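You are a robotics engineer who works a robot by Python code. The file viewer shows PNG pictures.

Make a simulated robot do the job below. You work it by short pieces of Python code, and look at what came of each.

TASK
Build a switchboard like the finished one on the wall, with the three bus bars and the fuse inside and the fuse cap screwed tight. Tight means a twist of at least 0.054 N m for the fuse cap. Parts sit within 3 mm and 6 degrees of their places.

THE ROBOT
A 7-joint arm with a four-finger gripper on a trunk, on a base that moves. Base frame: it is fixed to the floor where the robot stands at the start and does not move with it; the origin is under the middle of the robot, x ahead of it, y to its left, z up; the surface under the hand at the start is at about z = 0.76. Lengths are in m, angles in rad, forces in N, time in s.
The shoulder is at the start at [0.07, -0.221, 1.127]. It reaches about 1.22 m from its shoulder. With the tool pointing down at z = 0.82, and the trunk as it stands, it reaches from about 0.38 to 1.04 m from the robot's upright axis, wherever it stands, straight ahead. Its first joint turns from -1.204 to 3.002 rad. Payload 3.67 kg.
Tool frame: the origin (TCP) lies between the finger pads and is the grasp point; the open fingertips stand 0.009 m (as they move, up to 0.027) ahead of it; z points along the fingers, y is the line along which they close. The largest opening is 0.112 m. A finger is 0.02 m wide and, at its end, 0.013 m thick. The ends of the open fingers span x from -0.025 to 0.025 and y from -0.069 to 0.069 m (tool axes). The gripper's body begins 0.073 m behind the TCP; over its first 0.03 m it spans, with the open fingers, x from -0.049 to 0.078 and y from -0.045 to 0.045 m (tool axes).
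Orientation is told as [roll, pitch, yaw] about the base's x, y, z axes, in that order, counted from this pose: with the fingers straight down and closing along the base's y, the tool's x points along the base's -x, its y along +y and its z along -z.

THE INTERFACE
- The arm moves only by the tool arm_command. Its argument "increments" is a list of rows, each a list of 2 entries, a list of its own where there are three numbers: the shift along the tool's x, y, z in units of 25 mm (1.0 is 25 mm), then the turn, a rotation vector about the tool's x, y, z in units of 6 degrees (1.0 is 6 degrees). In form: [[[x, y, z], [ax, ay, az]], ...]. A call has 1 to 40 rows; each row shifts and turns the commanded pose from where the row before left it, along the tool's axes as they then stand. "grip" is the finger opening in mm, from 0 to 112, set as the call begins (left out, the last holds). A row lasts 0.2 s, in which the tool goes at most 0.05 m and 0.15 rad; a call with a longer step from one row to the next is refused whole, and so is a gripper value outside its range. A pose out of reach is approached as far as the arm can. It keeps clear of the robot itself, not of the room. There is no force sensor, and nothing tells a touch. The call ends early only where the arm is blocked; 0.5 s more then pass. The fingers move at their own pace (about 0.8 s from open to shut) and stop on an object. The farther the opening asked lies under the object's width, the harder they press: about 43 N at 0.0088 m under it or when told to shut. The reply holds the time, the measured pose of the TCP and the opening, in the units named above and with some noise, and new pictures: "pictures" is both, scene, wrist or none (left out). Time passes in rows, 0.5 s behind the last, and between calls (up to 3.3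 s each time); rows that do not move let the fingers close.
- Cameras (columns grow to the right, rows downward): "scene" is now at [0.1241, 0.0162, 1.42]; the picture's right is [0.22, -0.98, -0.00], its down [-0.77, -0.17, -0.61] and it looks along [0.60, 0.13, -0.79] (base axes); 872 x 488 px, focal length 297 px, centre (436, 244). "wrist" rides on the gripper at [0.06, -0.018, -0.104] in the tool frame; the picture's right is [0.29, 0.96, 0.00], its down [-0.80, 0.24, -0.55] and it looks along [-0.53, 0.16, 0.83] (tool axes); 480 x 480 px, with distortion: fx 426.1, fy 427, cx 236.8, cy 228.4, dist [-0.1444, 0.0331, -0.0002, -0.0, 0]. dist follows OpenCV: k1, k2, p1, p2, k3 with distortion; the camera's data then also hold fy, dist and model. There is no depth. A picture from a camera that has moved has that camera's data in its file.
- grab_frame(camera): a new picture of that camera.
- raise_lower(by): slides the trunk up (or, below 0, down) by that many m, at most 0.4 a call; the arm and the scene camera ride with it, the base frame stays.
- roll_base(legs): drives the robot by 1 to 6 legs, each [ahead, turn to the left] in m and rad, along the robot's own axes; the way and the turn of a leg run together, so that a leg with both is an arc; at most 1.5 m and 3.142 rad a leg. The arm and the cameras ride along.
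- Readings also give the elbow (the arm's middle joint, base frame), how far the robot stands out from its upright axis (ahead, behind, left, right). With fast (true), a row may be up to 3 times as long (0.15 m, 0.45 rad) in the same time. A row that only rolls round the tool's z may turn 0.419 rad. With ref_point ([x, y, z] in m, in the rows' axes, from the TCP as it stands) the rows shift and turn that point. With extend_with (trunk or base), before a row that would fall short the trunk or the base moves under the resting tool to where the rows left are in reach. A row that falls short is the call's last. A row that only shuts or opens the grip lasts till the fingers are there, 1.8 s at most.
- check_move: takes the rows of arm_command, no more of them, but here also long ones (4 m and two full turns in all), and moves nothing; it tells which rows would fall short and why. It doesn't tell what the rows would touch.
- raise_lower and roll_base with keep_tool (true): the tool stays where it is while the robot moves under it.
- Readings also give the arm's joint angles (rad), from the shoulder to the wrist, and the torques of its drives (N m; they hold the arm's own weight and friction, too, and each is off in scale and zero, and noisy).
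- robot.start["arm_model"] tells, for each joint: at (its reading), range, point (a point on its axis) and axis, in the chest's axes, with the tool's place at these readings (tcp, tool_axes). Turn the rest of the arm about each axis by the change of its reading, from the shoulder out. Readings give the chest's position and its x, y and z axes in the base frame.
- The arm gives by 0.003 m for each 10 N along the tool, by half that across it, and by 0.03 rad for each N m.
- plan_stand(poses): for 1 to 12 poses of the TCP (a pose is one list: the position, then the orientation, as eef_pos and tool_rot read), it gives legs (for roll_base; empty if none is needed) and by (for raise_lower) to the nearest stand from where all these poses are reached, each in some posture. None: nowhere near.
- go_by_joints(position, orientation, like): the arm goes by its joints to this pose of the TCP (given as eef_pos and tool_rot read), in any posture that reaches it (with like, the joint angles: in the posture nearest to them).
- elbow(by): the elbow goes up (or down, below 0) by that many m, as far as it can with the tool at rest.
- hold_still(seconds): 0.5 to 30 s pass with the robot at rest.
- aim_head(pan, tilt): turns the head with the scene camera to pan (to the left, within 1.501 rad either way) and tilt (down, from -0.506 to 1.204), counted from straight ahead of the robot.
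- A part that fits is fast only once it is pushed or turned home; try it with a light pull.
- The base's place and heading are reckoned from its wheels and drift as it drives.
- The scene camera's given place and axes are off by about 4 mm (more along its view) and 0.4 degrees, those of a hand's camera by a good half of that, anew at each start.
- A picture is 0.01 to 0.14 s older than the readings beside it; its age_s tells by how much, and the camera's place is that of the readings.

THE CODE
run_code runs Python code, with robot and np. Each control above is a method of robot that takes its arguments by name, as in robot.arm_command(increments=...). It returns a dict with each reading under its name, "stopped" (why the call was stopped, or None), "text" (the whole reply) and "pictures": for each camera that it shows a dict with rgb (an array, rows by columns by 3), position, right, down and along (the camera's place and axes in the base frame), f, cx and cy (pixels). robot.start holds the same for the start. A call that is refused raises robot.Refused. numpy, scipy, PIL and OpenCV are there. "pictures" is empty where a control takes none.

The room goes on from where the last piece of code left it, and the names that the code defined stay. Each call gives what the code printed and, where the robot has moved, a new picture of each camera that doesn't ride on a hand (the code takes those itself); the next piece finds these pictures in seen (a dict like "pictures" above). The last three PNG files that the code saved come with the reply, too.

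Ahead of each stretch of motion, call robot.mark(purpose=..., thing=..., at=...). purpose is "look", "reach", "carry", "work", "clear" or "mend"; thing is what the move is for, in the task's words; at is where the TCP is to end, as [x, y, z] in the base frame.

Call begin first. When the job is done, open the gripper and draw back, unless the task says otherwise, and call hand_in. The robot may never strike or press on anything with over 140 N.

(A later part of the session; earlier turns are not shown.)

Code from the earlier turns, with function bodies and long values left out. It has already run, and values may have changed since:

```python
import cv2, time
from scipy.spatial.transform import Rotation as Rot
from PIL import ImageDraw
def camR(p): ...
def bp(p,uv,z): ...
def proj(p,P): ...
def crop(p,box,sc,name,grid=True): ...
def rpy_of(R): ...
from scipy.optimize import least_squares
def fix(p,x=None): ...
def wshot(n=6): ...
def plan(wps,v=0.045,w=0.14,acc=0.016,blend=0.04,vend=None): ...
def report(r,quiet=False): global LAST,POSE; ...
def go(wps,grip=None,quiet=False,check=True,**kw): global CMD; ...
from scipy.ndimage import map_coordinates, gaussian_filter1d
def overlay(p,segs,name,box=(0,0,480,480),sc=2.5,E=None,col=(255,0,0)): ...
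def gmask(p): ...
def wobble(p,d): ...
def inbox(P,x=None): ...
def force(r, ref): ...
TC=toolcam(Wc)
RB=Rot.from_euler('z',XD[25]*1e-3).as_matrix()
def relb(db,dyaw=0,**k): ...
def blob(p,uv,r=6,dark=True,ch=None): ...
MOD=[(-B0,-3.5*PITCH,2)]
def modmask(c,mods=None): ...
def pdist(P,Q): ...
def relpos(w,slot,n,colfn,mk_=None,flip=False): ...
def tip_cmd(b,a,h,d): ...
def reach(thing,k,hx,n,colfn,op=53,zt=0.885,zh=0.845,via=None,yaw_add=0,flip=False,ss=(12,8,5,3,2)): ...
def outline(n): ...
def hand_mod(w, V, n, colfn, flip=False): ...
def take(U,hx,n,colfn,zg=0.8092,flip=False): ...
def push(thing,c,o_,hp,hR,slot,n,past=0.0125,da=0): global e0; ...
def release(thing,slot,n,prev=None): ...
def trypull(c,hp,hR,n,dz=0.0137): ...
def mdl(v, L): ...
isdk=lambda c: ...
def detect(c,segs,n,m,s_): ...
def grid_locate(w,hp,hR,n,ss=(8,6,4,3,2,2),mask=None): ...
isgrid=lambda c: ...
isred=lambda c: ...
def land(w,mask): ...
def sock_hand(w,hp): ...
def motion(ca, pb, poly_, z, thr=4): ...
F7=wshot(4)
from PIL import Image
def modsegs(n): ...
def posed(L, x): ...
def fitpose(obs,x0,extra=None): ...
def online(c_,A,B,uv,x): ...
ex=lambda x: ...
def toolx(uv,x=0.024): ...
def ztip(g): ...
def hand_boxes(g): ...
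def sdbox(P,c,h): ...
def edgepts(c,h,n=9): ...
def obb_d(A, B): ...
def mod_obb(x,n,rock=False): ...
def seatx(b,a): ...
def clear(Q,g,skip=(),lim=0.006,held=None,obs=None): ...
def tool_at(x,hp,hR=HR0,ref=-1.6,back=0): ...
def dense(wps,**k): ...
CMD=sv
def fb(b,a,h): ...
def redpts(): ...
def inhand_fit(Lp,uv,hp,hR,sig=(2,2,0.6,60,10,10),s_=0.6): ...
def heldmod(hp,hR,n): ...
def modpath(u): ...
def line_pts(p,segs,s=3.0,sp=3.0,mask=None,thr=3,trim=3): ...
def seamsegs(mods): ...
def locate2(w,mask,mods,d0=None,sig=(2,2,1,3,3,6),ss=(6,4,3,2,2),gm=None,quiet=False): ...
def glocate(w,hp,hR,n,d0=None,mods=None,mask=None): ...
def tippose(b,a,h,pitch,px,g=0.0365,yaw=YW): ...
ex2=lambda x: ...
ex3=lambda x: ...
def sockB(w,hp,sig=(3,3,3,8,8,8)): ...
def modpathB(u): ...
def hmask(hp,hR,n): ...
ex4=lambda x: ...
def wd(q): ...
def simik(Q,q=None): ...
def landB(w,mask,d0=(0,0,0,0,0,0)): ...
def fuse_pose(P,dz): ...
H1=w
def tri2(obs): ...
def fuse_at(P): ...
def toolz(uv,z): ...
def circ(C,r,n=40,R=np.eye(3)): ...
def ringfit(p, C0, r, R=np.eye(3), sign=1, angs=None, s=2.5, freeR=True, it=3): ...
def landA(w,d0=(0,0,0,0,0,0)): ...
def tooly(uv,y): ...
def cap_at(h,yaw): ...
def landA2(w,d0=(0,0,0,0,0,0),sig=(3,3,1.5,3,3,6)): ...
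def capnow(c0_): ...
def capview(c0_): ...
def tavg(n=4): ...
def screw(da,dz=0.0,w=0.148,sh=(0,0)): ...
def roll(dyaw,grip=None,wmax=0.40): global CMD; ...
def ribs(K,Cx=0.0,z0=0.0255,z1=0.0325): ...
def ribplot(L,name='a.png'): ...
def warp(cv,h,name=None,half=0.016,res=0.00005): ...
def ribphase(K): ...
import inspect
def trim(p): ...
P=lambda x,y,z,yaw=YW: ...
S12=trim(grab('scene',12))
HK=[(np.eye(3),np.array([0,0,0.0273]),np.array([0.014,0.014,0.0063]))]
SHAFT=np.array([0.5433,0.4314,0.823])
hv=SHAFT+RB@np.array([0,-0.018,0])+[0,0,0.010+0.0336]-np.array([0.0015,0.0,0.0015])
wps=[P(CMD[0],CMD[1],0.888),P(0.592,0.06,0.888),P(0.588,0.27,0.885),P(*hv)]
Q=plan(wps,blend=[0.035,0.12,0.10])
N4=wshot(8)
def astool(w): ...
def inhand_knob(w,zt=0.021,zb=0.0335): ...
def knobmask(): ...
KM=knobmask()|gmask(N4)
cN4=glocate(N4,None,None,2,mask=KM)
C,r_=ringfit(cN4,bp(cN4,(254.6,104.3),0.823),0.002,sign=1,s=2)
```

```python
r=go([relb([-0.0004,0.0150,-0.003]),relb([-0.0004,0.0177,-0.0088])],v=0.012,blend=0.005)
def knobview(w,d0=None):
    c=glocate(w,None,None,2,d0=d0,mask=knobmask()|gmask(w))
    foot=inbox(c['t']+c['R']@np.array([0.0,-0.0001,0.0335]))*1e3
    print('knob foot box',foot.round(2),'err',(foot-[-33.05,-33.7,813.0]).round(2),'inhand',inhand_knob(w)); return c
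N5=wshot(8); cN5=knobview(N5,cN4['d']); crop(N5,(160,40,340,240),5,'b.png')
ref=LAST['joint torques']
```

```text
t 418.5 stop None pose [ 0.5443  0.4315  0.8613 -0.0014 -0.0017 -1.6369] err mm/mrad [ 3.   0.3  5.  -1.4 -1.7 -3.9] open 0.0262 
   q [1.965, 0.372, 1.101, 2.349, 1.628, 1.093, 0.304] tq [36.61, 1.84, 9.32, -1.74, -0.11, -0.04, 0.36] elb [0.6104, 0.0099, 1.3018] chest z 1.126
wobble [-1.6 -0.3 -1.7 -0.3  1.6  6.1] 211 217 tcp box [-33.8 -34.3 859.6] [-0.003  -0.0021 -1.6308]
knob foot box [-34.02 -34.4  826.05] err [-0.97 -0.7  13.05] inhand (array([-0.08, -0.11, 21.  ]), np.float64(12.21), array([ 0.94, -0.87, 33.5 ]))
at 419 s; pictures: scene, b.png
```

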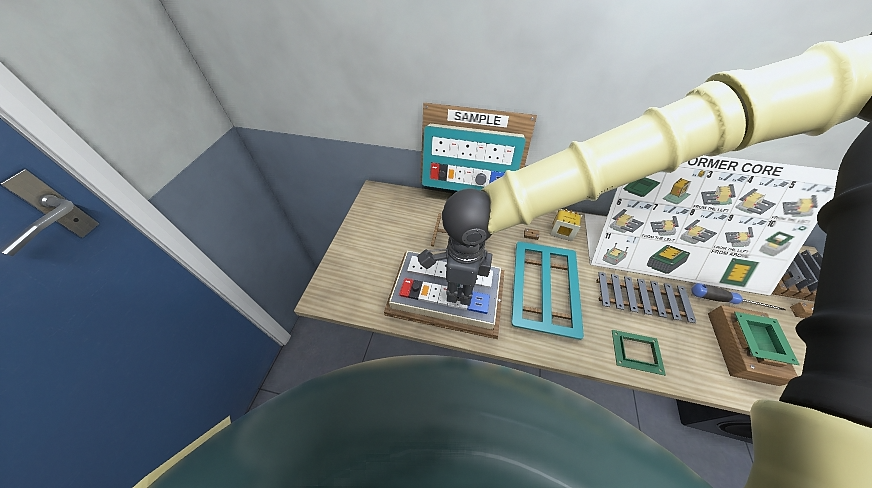

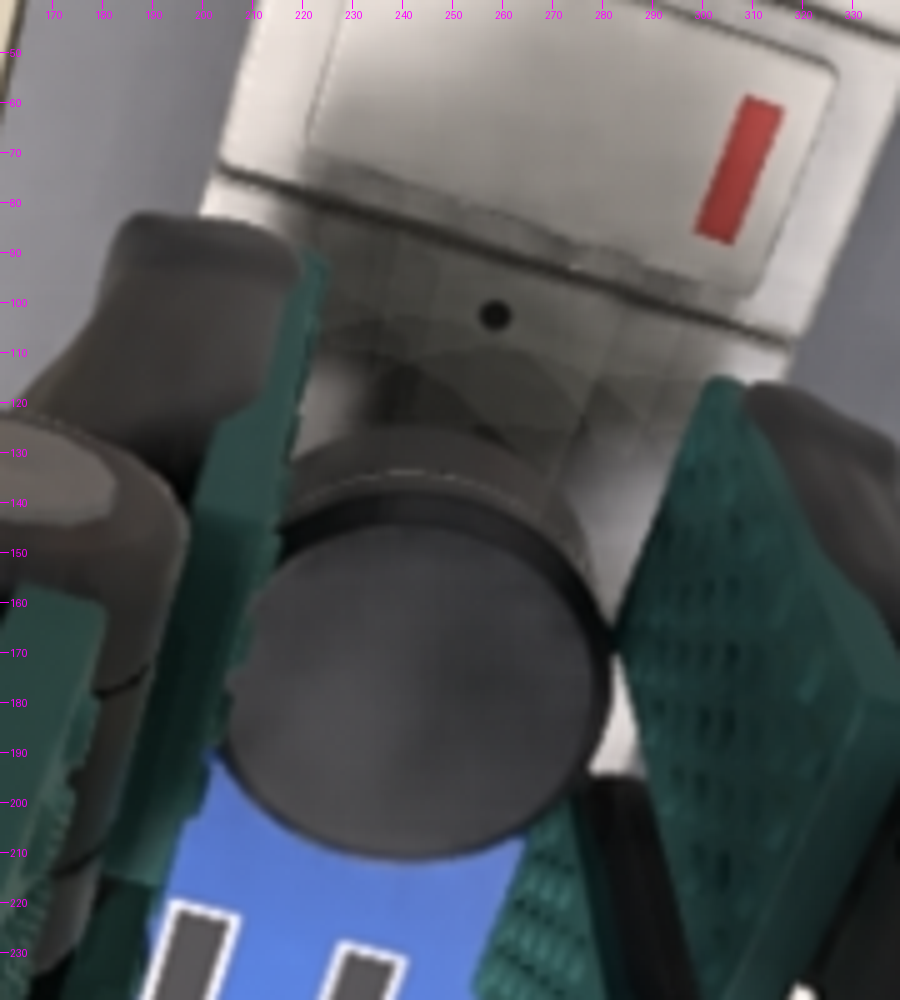

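```python
r=go([relb([0.0009,0.0007,-0.0015]),relb([0.0009,0.0007,-0.0075])],v=0.004,blend=0.001)
print('force',force(r,ref))
N6=wshot(8); cN6=knobview(N6,cN5['d']); crop(N6,(160,40,340,240),5,'b.png')
```

```text
t 419.4 stop None pose [ 0.5447  0.4328  0.8527 -0.0024  0.0013 -1.6353] err mm/mrad [ 2.3  1.   3.9 -2.4  1.3 -2.3] open 0.0262 
   q [1.955, 0.367, 1.091, 2.344, 1.613, 1.086, 0.309] tq [36.6, 1.64, 8.86, -1.79, -0.25, 0.12, 0.35] elb [0.614, 0.0062, 1.2987] chest z 1.126
force [-0.2   0.24  0.92  0.07  0.13 -0.02]
wobble [-0.6 -0.5 -0.6 -1.5  1.5  4.8] 183 184 tcp box [-32.6 -33.4 852.1] [-0.0038 -0.0003 -1.6305]
knob foot box [-32.85 -33.41 818.61] err [0.2  0.29 5.61] inhand (array([-0.13, -0.13, 21.  ]), np.float64(12.24), array([ 1.3 , -0.49, 33.5 ]))
at 419 s; pictures: scene, b.png
```

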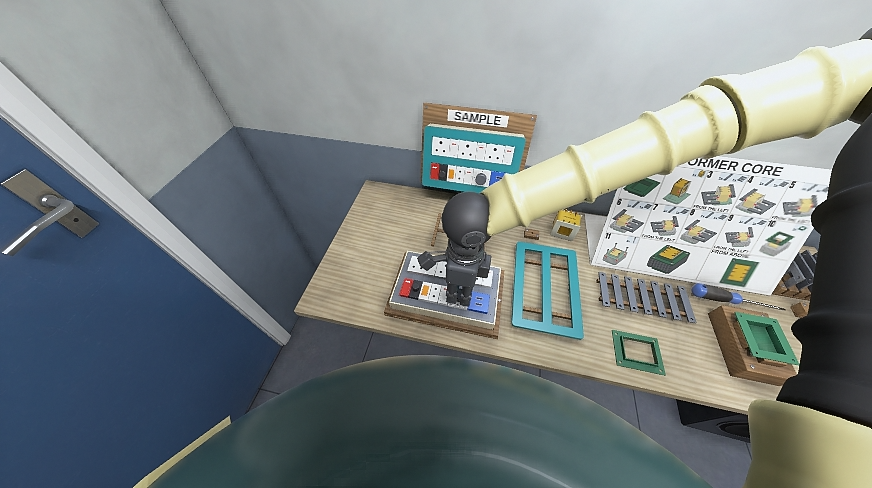

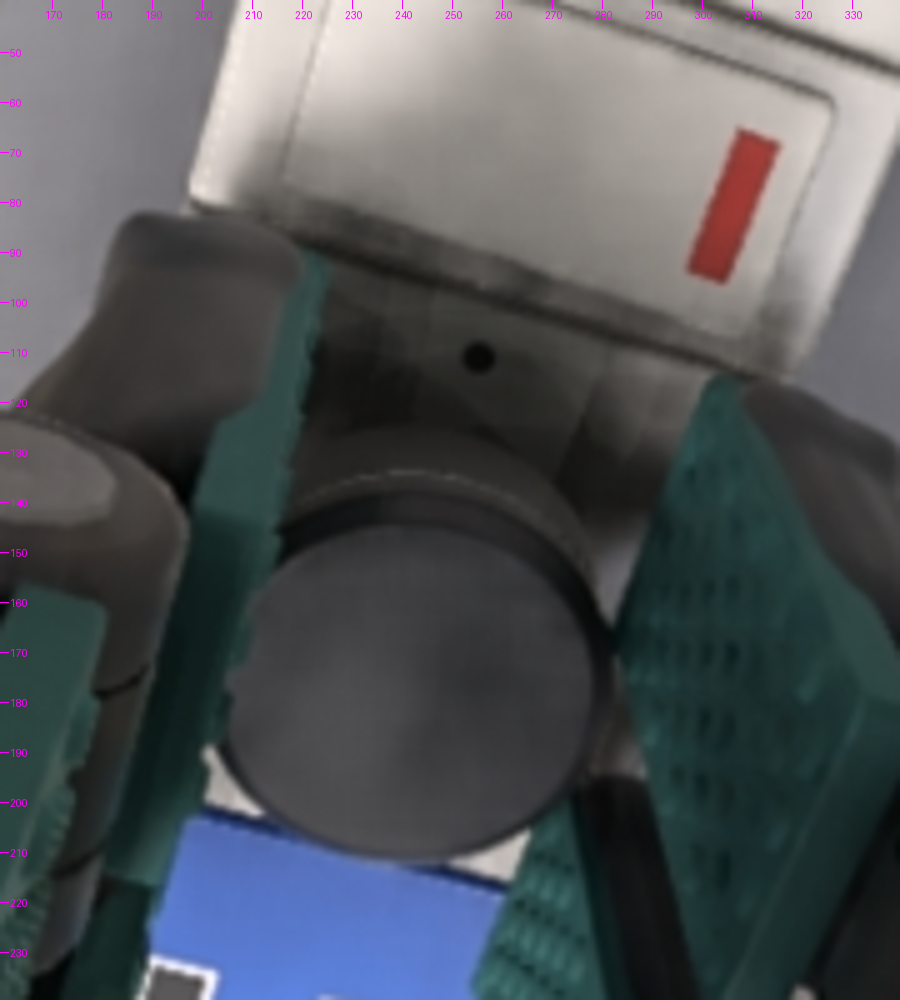

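```python
robot.mark(purpose='work',thing='regulator knob',at=[0.544,0.432,0.847])
ref=r['joint torques']; C6=CMD.copy()
r=go(relb([0,0,-0.0135]),v=0.005)
print('force',force(r,ref))
N7=wshot(8); cN7=knobview(N7,cN6['d']); crop(N7,(160,40,340,240),5,'b.png')
```

```text
t 420.4 stop None pose [ 0.5425  0.433   0.8495 -0.0008  0.0007 -1.637 ] err mm/mrad [ 0.2  1.2 14.2 -0.8  0.7 -4. ] open 0.0262 
   q [1.951, 0.363, 1.084, 2.342, 1.6, 1.082, 0.314] tq [25.22, -2.48, -0.76, -1.85, -0.24, -0.39, 0.42] elb [0.614, 0.0123, 1.2965] chest z 1.1272
force [-0.69 -3.85 30.05  0.32 -0.21  0.08]
wobble [ 0.6 -0.3 -0.6 -1.9 -0.6  5.7] 177 183 tcp box [-33.1 -33.2 848.9] [-0.0001 -0.0012 -1.6313]
knob foot box [-33.21 -33.22 815.42] err [-0.16  0.48  2.42] inhand (array([-0.77, -0.16, 21.  ]), np.float64(12.75), array([ 1.81, -2.11, 33.5 ]))
at 420 s; pictures: scene, b.png
```

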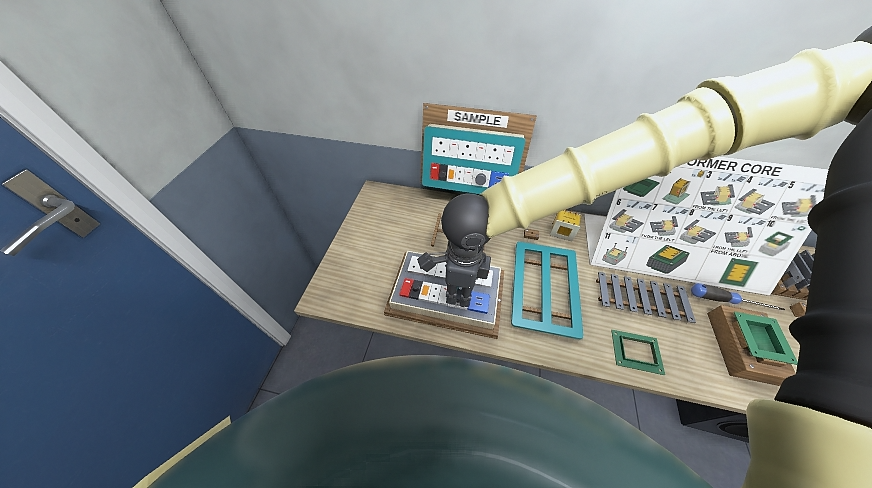

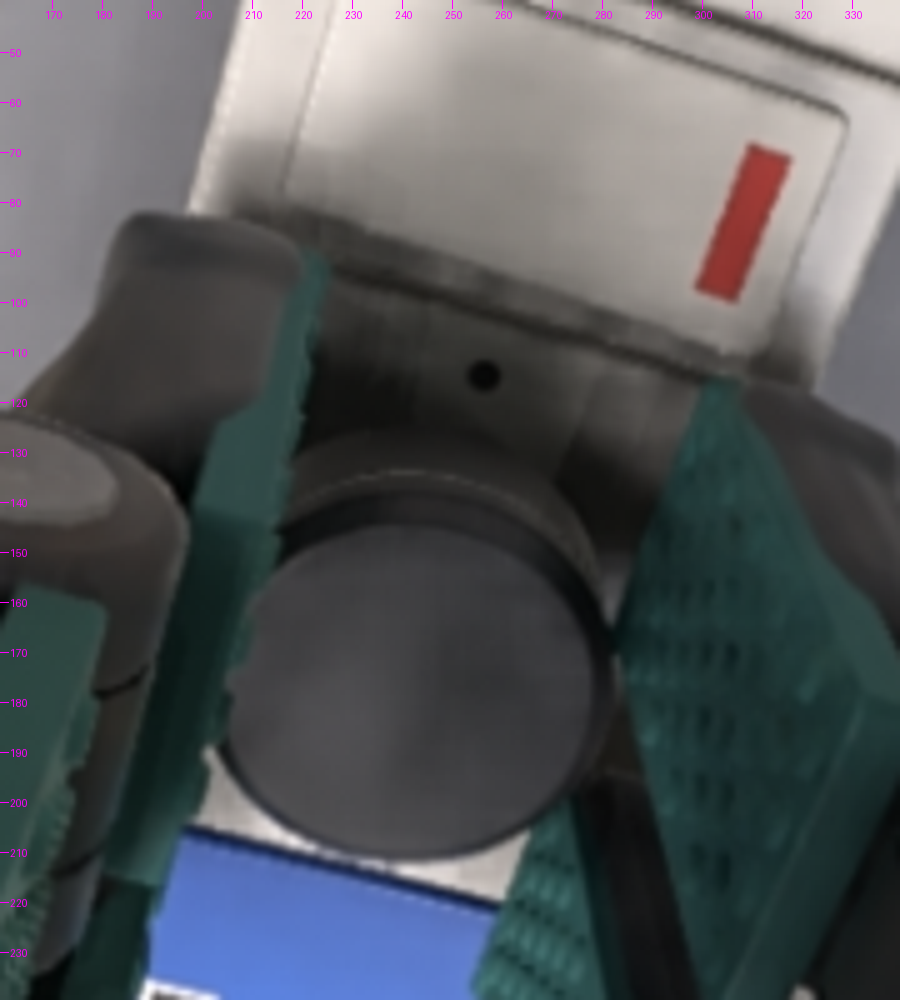

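```python
print(CMD,C6)
r=go(np.r_[CMD[:2],0.8480,CMD[3:]],v=0.006)
print('force',force(r,ref))
N8=wshot(8); cN8=knobview(N8,cN7['d'])
for w in (N6,N7,N8): print(blob.__name__, end=' ')
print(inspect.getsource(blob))
crop(N8,(160,40,340,240),5,'b.png')
```

```text
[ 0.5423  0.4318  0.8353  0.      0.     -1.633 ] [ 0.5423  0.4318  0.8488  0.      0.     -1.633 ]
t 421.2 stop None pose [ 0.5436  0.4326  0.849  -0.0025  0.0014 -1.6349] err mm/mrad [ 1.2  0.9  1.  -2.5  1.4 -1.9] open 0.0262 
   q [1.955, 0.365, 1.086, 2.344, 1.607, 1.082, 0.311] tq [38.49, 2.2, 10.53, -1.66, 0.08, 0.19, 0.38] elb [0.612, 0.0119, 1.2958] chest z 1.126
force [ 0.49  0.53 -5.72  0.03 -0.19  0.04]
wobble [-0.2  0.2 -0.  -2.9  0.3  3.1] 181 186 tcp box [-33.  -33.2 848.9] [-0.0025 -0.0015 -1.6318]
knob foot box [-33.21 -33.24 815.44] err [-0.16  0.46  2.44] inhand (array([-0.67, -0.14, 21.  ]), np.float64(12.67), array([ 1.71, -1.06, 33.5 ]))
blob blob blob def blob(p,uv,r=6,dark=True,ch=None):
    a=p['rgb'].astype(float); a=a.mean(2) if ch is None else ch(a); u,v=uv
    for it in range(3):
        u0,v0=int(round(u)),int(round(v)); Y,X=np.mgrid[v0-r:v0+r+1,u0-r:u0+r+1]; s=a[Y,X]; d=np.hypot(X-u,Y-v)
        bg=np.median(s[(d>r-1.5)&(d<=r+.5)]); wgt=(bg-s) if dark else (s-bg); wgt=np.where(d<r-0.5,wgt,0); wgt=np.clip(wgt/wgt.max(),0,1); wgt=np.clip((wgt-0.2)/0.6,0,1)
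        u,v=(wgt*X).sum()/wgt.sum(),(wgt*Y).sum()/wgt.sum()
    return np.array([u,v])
at 421 s; pictures: scene, b.png
```

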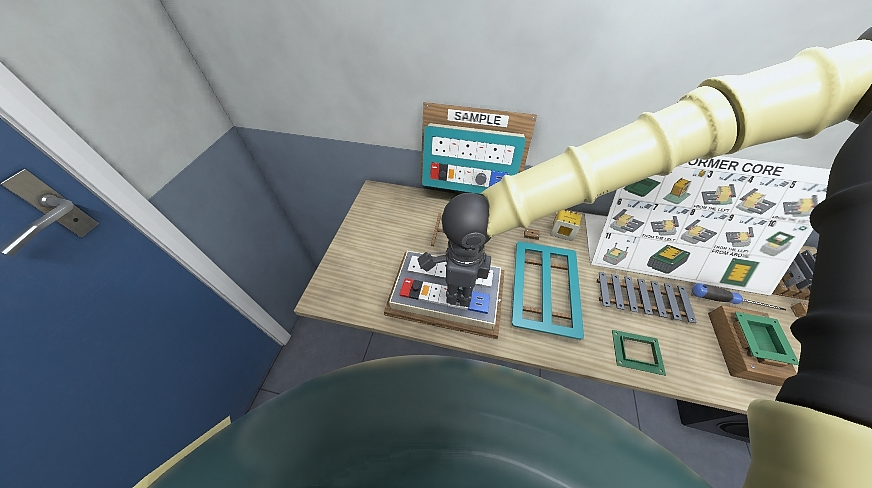

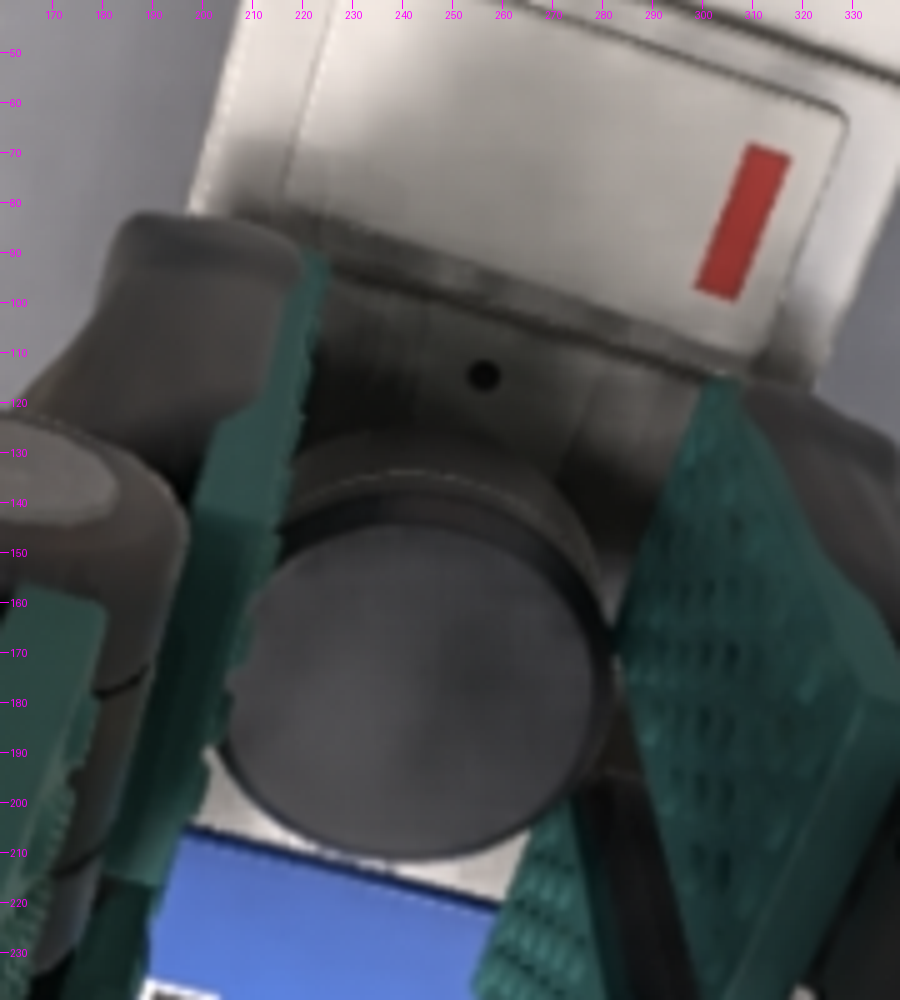

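```python
CV0=np.array([0.635,0.228,0.777])
cand=[]
for k,p in {k:v for k,v in globals().items() if isinstance(v,dict) and 'rgb' in v and v['rgb'].shape[:2]==(480,480) and 'raw' in v and 'E' not in v}.items():
    a=p['rgb'].astype(int); m=(a[...,2]-a[...,0]>60)&(abs(a[...,1]-a[...,2])<25)&(a[...,1]>130)
    if m.sum()>3000: cand.append((m.sum(),k,np.round(p['t'],3),round(rpy_of(p['R'])[2],2)))
for c_ in sorted(cand,key=lambda x:-x[0])[:30]: print(c_)
ks=[c_[1] for c_ in sorted(cand,key=lambda x:-x[0])[:12]]
im=Image.new('RGB',(480*4,480*3))
for i,k in enumerate(ks):
    t=Image.fromarray(globals()[k]['rgb']); ImageDraw.Draw(t).text((5,460),k,fill=(255,255,0)); im.paste(t,(480*(i%4),480*(i//4)))
im.save('a.png')
```

```text
(np.int64(19221), 'H3', array([0.8  , 0.23 , 0.804]), np.float64(-1.63))
(np.int64(18810), 'H4', array([0.799, 0.228, 0.816]), np.float64(-1.63))
(np.int64(17810), 'H2', array([0.8  , 0.23 , 0.804]), np.float64(-1.63))
(np.int64(15572), 'H1', array([0.798, 0.229, 0.829]), np.float64(-1.63))
(np.int64(10788), 'F7', array([0.606, 0.354, 0.838]), np.float64(-1.63))
(np.int64(10572), 'F5', array([0.605, 0.355, 0.837]), np.float64(-1.64))
(np.int64(10550), 'F6', array([0.605, 0.355, 0.837]), np.float64(-1.63))
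(np.int64(10279), 'c0', array([0.571, 0.294, 0.84 ]), np.float64(-2.04))
(np.int64(10279), 'G12', array([0.574, 0.297, 0.843]), np.float64(-2.06))
(np.int64(8989), 'Wt_', array([0.543, 0.386, 0.856]), np.float64(-1.63))
(np.int64(7198), 'G14', array([0.605, 0.39 , 0.866]), np.float64(-1.63))
(np.int64(7034), 'G8', array([0.609, 0.404, 0.879]), np.float64(3.08))
(np.int64(6942), 'Wu', array([0.541, 0.385, 0.845]), np.float64(-1.63))
(np.int64(6489), 'Wz', array([0.541, 0.385, 0.832]), np.float64(-1.64))
(np.int64(6400), 'Wy', array([0.54 , 0.385, 0.836]), np.float64(-1.63))
(np.int64(6386), 'Wx3', array([0.54 , 0.384, 0.835]), np.float64(-1.63))
(np.int64(6347), 'Wx2', array([0.54 , 0.386, 0.835]), np.float64(-1.64))
(np.int64(6318), 'Ww', array([0.541, 0.386, 0.835]), np.float64(-1.63))
(np.int64(6310), 'Wx', array([0.54 , 0.385, 0.835]), np.float64(-1.64))
(np.int64(6285), 'Wv', array([0.54 , 0.385, 0.833]), np.float64(-1.63))
(np.int64(6092), 'G9', array([0.623, 0.405, 0.861]), np.float64(3.09))
(np.int64(6041), 'G13', array([0.588, 0.324, 0.839]), np.float64(-2.07))
(np.int64(5802), 'F8', array([0.606, 0.371, 0.831]), np.float64(-1.63))
(np.int64(5330), 'E5', array([0.608, 0.4  , 0.837]), np.float64(-1.63))
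(np.int64(4904), 'E4', array([0.608, 0.401, 0.836]), np.float64(-1.64))
(np.int64(4628), 'R3', array([0.544, 0.433, 0.863]), np.float64(-1.63))
(np.int64(4582), 'R6', array([0.543, 0.43 , 0.865]), np.float64(-1.63))
(np.int64(4400), 'R5', array([0.543, 0.431, 0.849]), np.float64(-1.63))
(np.int64(4398), 'R4', array([0.542, 0.43 , 0.851]), np.float64(-1.63))
(np.int64(4370), 'N4', array([0.543, 0.415, 0.87 ]), np.float64(-1.63))
at 421 s; pictures: a.png
```

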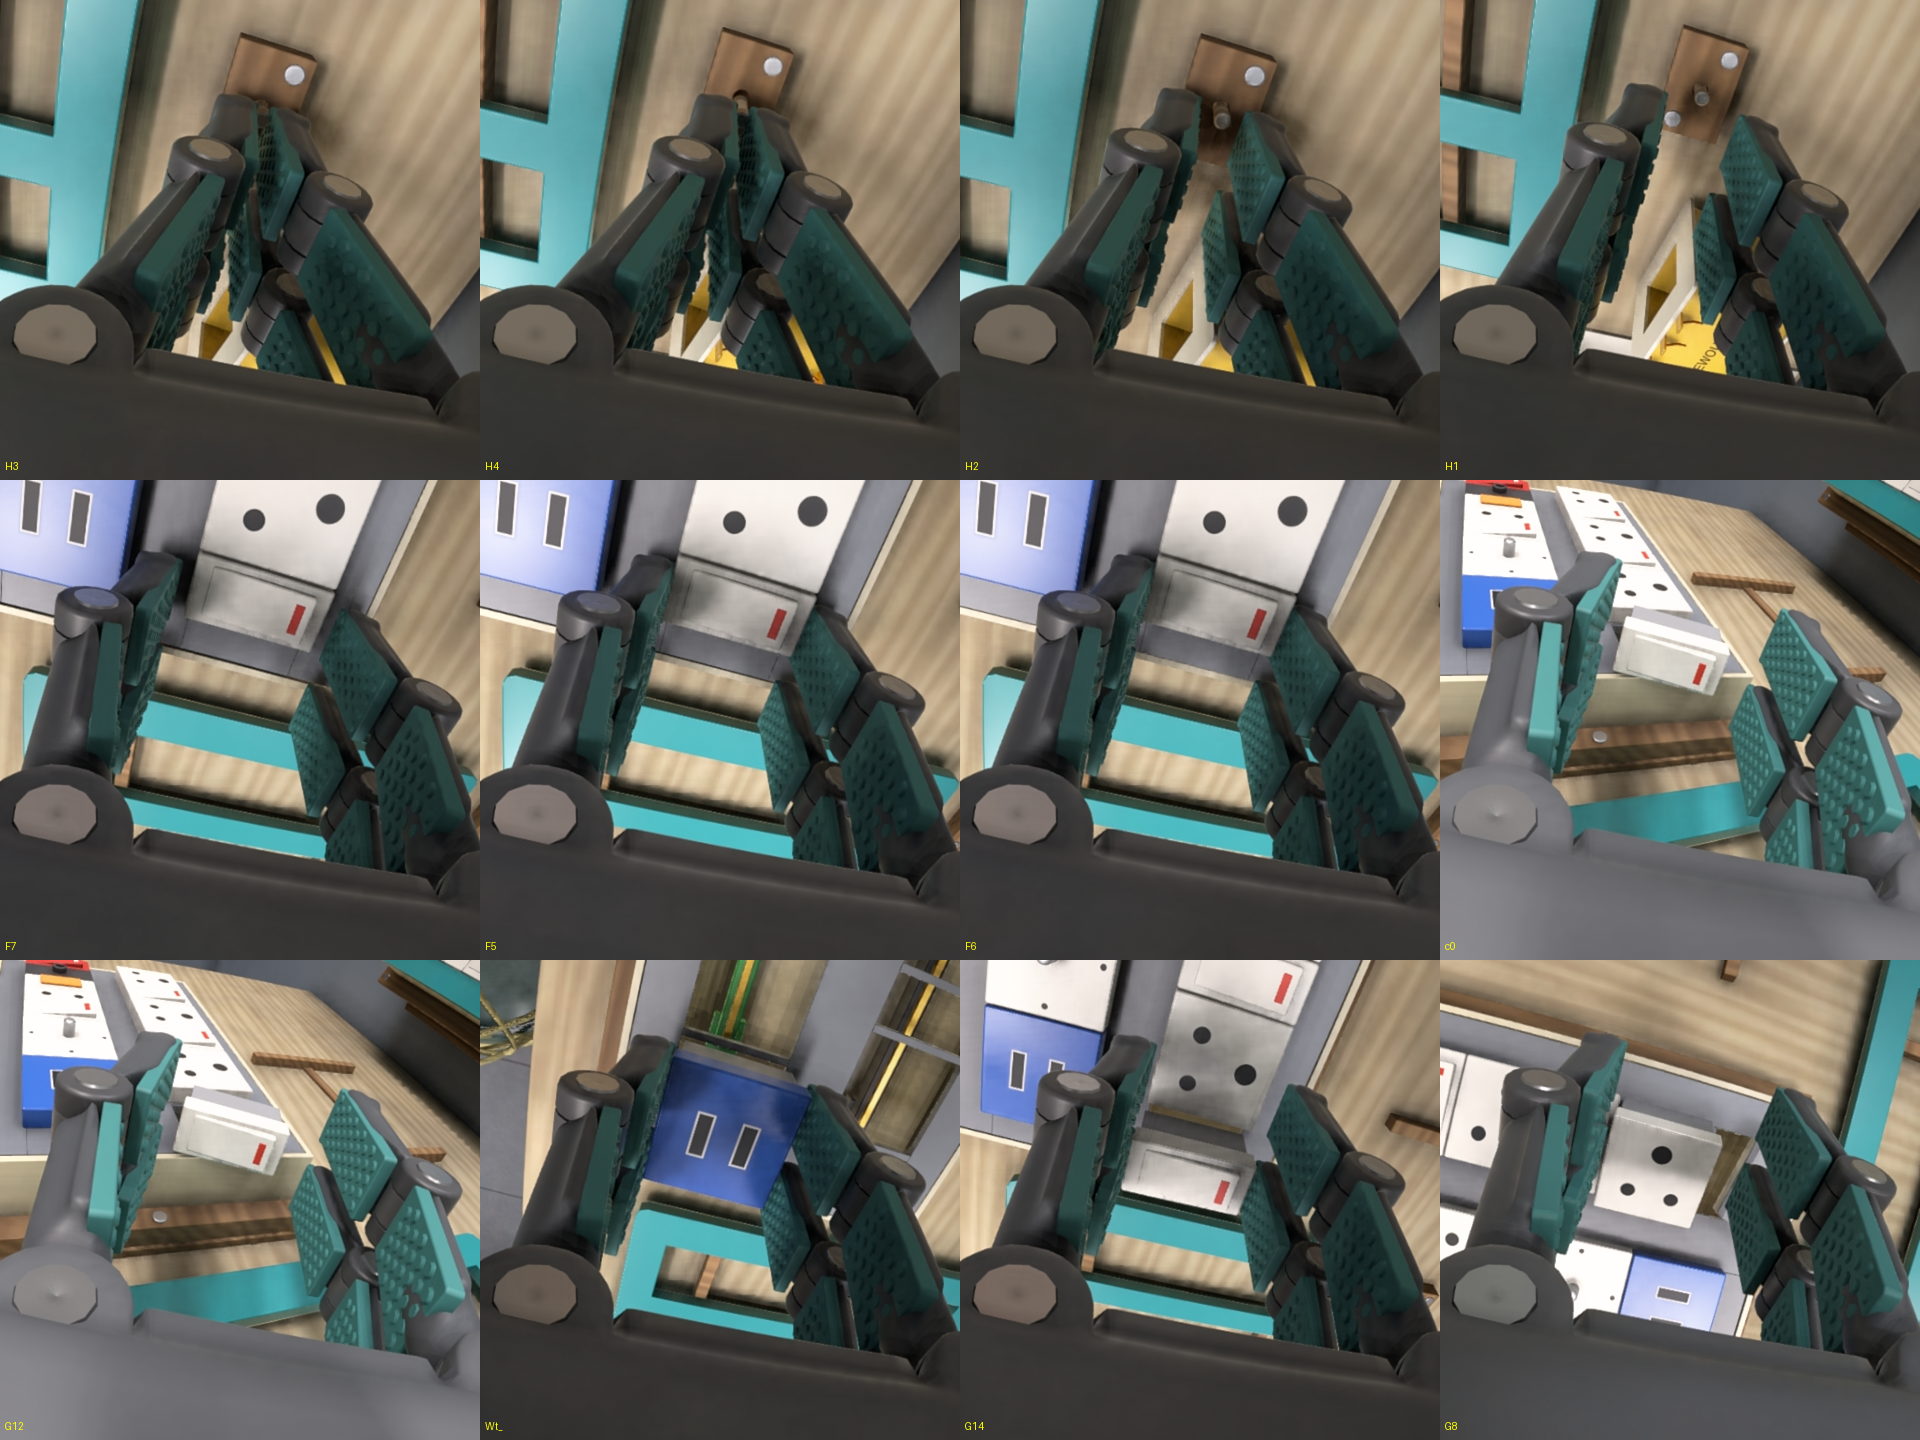

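```python
def br(p,g=0.6):
    d=dict(p); d['rgb']=(255*(p['rgb']/255.)**g).astype(np.uint8); return d
crop(br(N4),(125,245,375,395),6,'a.png')
crop(br(F7),(10,170,350,390),4.5,'b.png')
crop(br(H1),(0,0,180,310),4,'c.png')
```

```text
at 421 s; pictures: a.png, b.png, c.png
```

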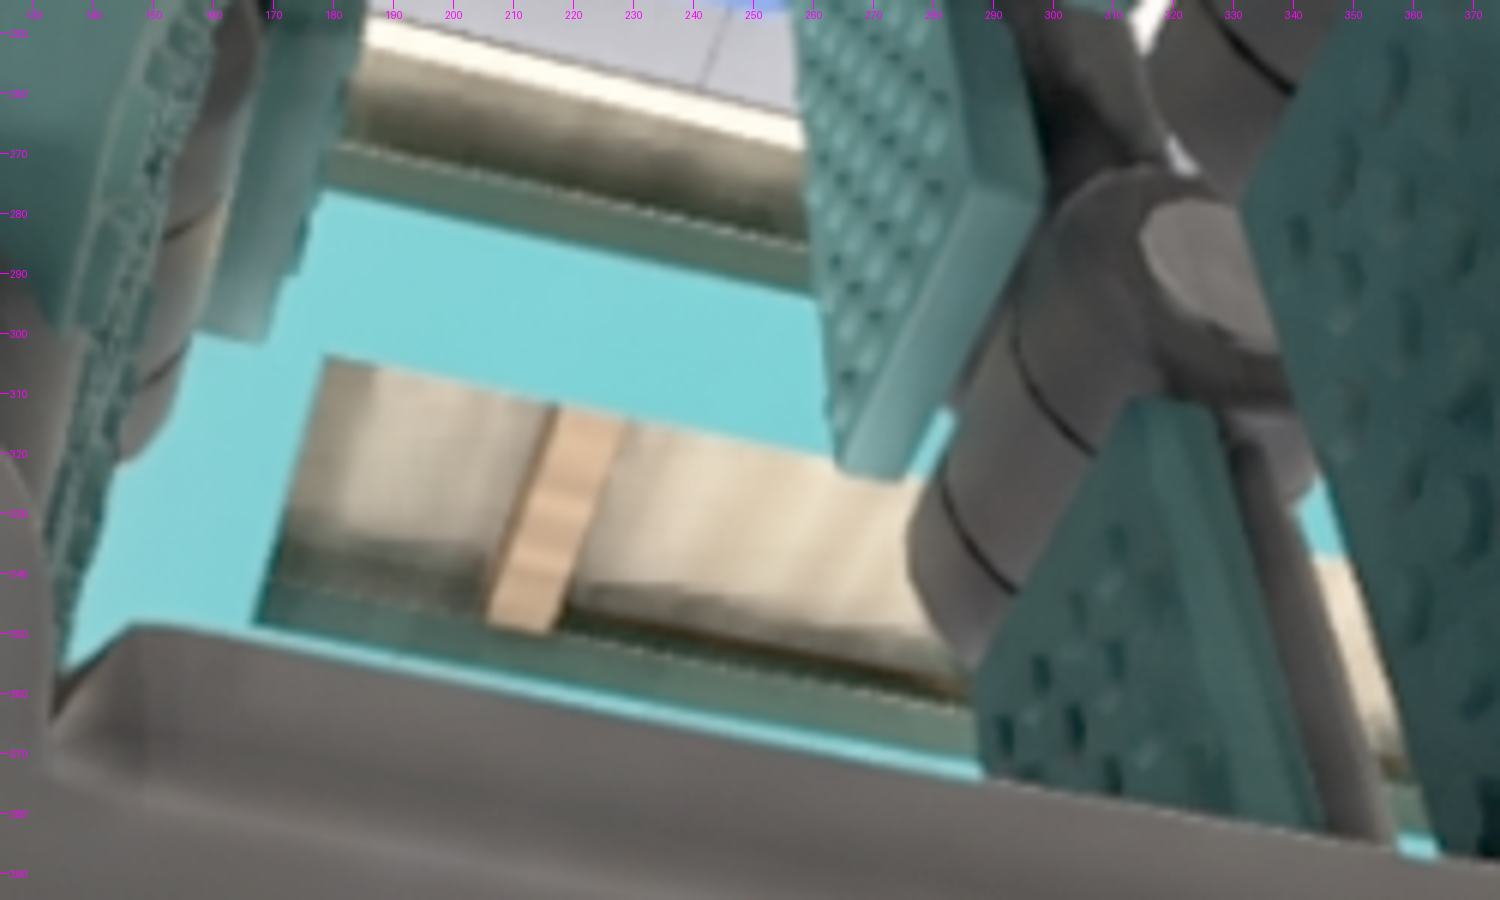

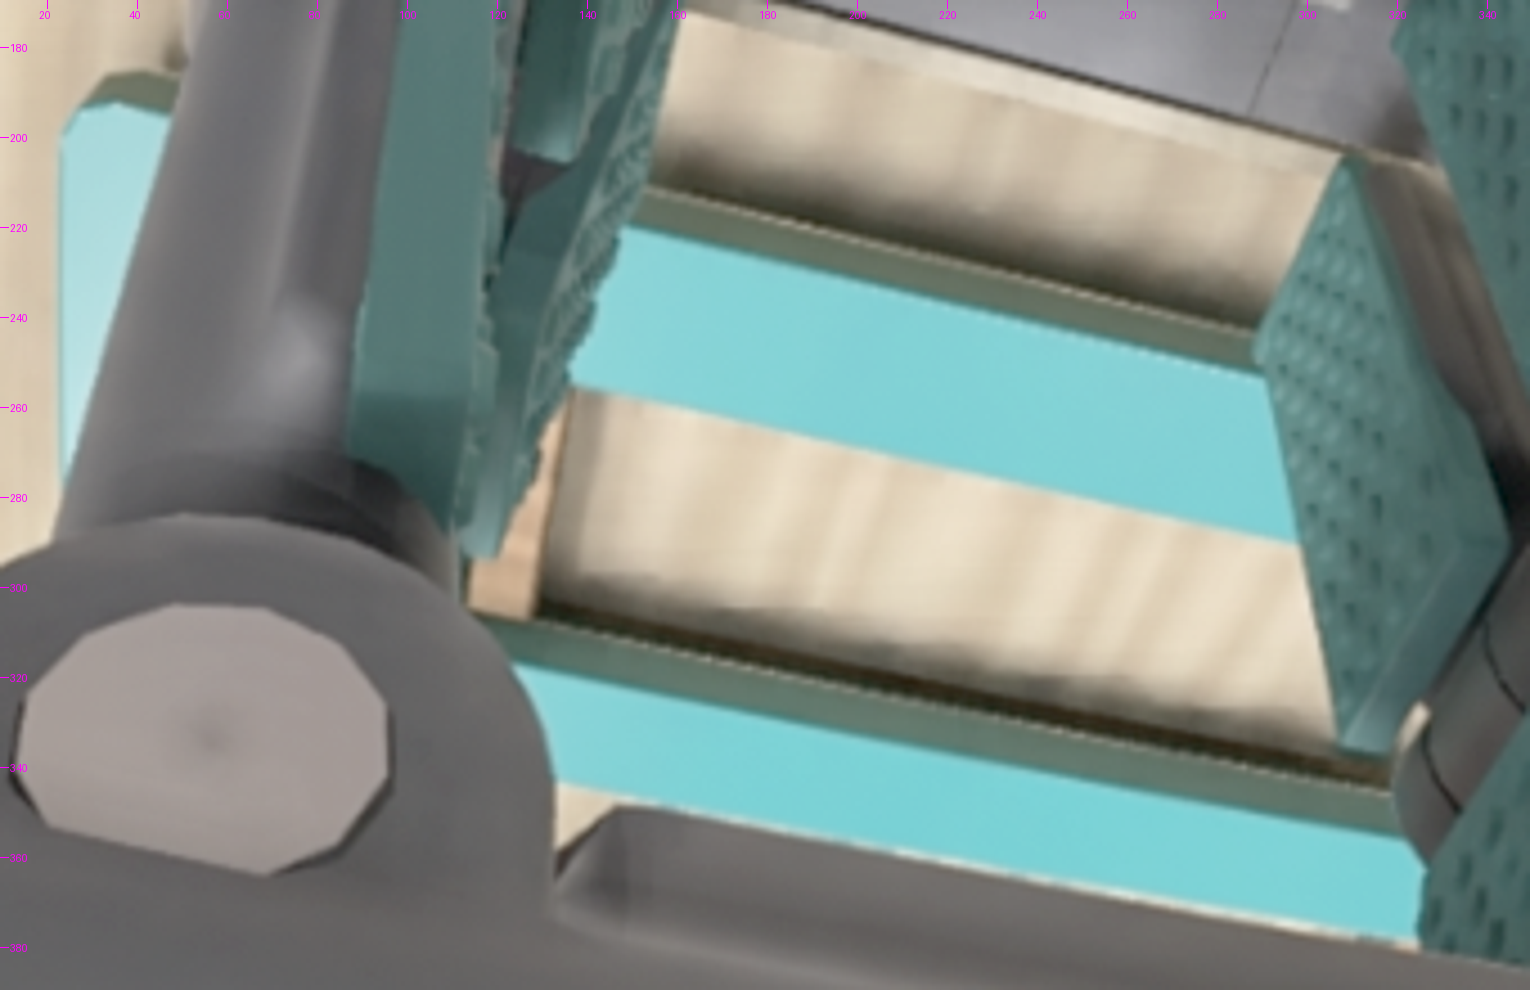

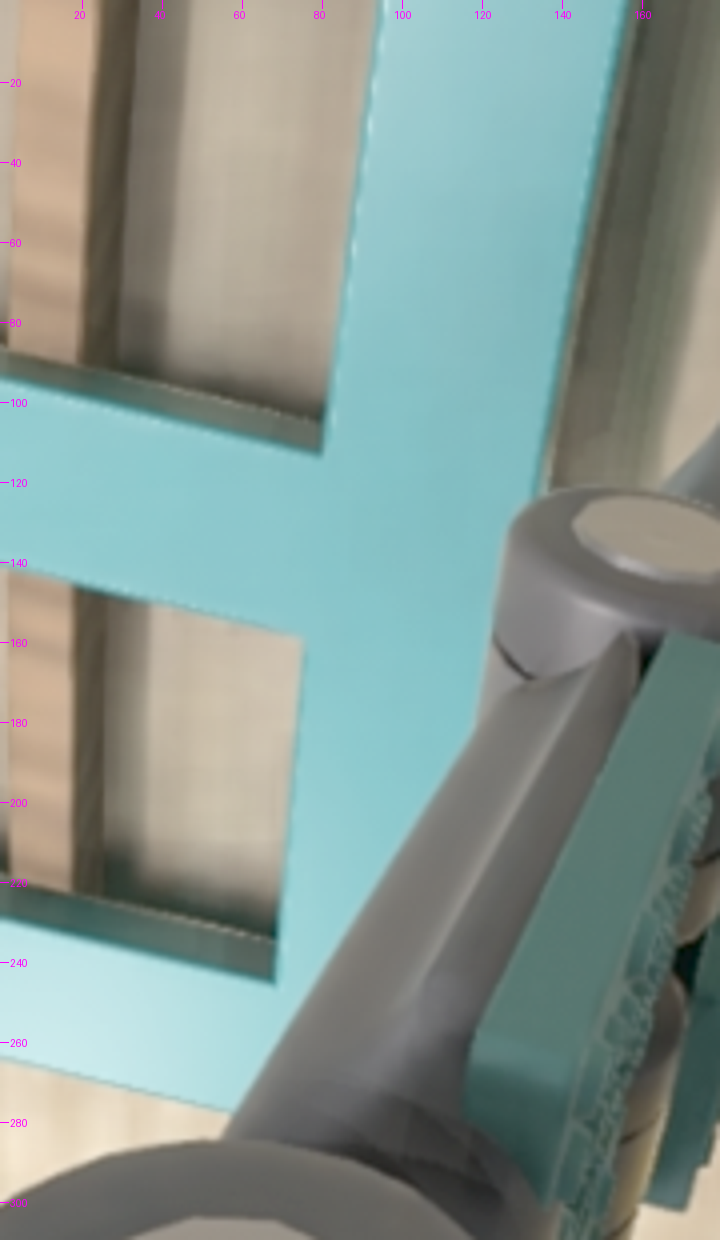

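```python
def cover_segs(d):
    # cover axes: u across (b), v along (a); top face edges, ordered so that the face lies to the left
    L,W,wl,bi,bo=d[:5]; r=0.009; S=[]
    S+=[[(W,-L+r),(W,L-r)],[(W-r,L),(-W+r,L)],[(-W,L-r),(-W,-L+r)],[(-W+r,-L),(W-r,-L)]]
    for lo,hi in((bi,bo),(-bo,-bi)):
        S+=[[(lo,-wl),(lo,wl)],[(lo,wl),(hi,wl)],[(hi,wl),(hi,-wl)],[(hi,-wl),(lo,-wl)]]
    S=np.array(S); return np.concatenate([S,np.zeros((len(S),2,1))],2)
def tealness(p):
    a=p['rgb'].astype(float); return a
def cover_pts(p,S,s=4,mask=None,step=4,minc=25):
    # edge between the teal top face and anything else; returns [seg, t, u, v, contrast]
    img=p['rgb'].astype(float); out=[]; H,W_=img.shape[:2]; ts=np.arange(-s-2,s+2.01,.25)
    for k,(A_,B_) in enumerate(S):
        T=np.linspace(0.02,0.98,400); Pw=A_+T[:,None]*(B_-A_); c=(Pw-p['position'])@camR(p)
        ok=(c[:,2]>0.02)&(np.hypot(c[:,0],c[:,1])/np.abs(c[:,2])<(0.9 if p.get('dist') is not None else 3))
        if ok.sum()<3: continue
        T=T[ok]; Pw=Pw[ok]; X=proj(p,Pw); dirv=(B_-A_)/np.linalg.norm(B_-A_); X2=proj(p,Pw+dirv*1e-4)-X; X2/=np.linalg.norm(X2,axis=1)[:,None]
        N=np.c_[X2[:,1],-X2[:,0]]  # to the left as seen from above = into the face
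        arc=np.r_[0,np.cumsum(np.linalg.norm(np.diff(X,axis=0),axis=1))]; idx=np.unique(np.searchsorted(arc,np.arange(0,arc[-1],step)))
        for i in idx:
            q=X[i]+ts[:,None]*N[i]
            if q.min()<1 or q[:,0].max()>W_-2 or q[:,1].max()>H-2: continue
            if mask is not None and mask[q[:,1].round().astype(int),q[:,0].round().astype(int)].any(): continue
            pr=np.stack([np.mean([map_coordinates(img[...,ch],[q[:,1]+o*X2[i,1],q[:,0]+o*X2[i,0]],order=1,mode='nearest') for o in(-1,0,1)],0) for ch in range(3)],1)
            face=pr[-4:].mean(0)
            if not(face[2]-face[0]>22 and abs(face[1]-face[2])<28 and face[1]>MING): continue
            dist=np.linalg.norm(pr-face,axis=1); j=np.where(dist>minc)[0]
            if len(j)==0: continue
            j=j[-1]; lo=max(j-8,0); m=dist[lo:j+1].max(); jj=np.where(dist[:min(j+9,len(dist))]>m/2)[0][-1]
            if jj<2 or jj>=len(ts)-5: continue
            t=ts[jj]+0.25*(dist[jj]-m/2)/max(dist[jj]-dist[jj+1],1e-6)
            if abs(t)<=s: out.append([k,T[i],*(X[i]+t*N[i]),m])
    return np.array(out).reshape(-1,5)
MING=110
def seg_res(p,S,E):
    if len(E)==0: return np.zeros(0)
    k=E[:,0].astype(int); A_,B_=S[k,0],S[k,1]; Pw=A_+E[:,1:2]*(B_-A_); X=proj(p,Pw).reshape(-1,2); D=proj(p,Pw+(B_-A_)*1e-3).reshape(-1,2)-X; D/=np.linalg.norm(D,axis=1)[:,None]
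    return ((E[:,2:4]-X)*np.c_[D[:,1],-D[:,0]]).sum(1)
def cov_world(x,d):
    R=Rot.from_euler('z',x[3]).as_matrix(); return cover_segs(d)@R.T+x[:3]
x0=np.array([0.635,0.228,0.777,-0.05+np.pi/2]); d0=np.array([0.126,0.081,0.102,0.010,0.056])
x,d=x0.copy(),d0.copy()
for s_ in (4,3,2,2):
    E=cover_pts(S12,cov_world(x,d),s=s_,step=2)
    f=lambda v:seg_res(S12,cov_world(np.r_[v[:2],0.777,v[2]],v[3:]),E)/0.3
    o=least_squares(f,np.r_[x[:2],x[3],d],loss='soft_l1',x_scale=1e-3); x=np.r_[o.x[:2],0.777,o.x[2]]; d=o.x[3:]
res=seg_res(S12,cov_world(x,d),E); print(x,d*1e3,len(E),{int(k):round(float(np.median(res[E[:,0]==k])),2) for k in np.unique(E[:,0])})
overlay(S12,cov_world(x,d),'a.png',box=(490,230,600,350),sc=9,E=E)
xS,dS=x.copy(),d.copy()
overlay(cN4,cov_world(x,d),'b.png',box=(100,230,480,400),sc=4)
overlay(fix(H1),cov_world(x,d),'c.png',box=(0,0,180,310),sc=3.5)
```

```text
[0.6301 0.2217 0.777  1.5188] [122.5819  77.7102 101.7844   9.8809  56.1318] 315 {0: 0.06, 1: 0.04, 2: -0.06, 3: -0.08, 4: -0.04, 5: 0.17, 6: 0.04, 7: -0.14, 8: -0.05, 9: 0.02, 10: 0.03, 11: -0.1}
at 421 s; pictures: a.png, b.png, c.png
```

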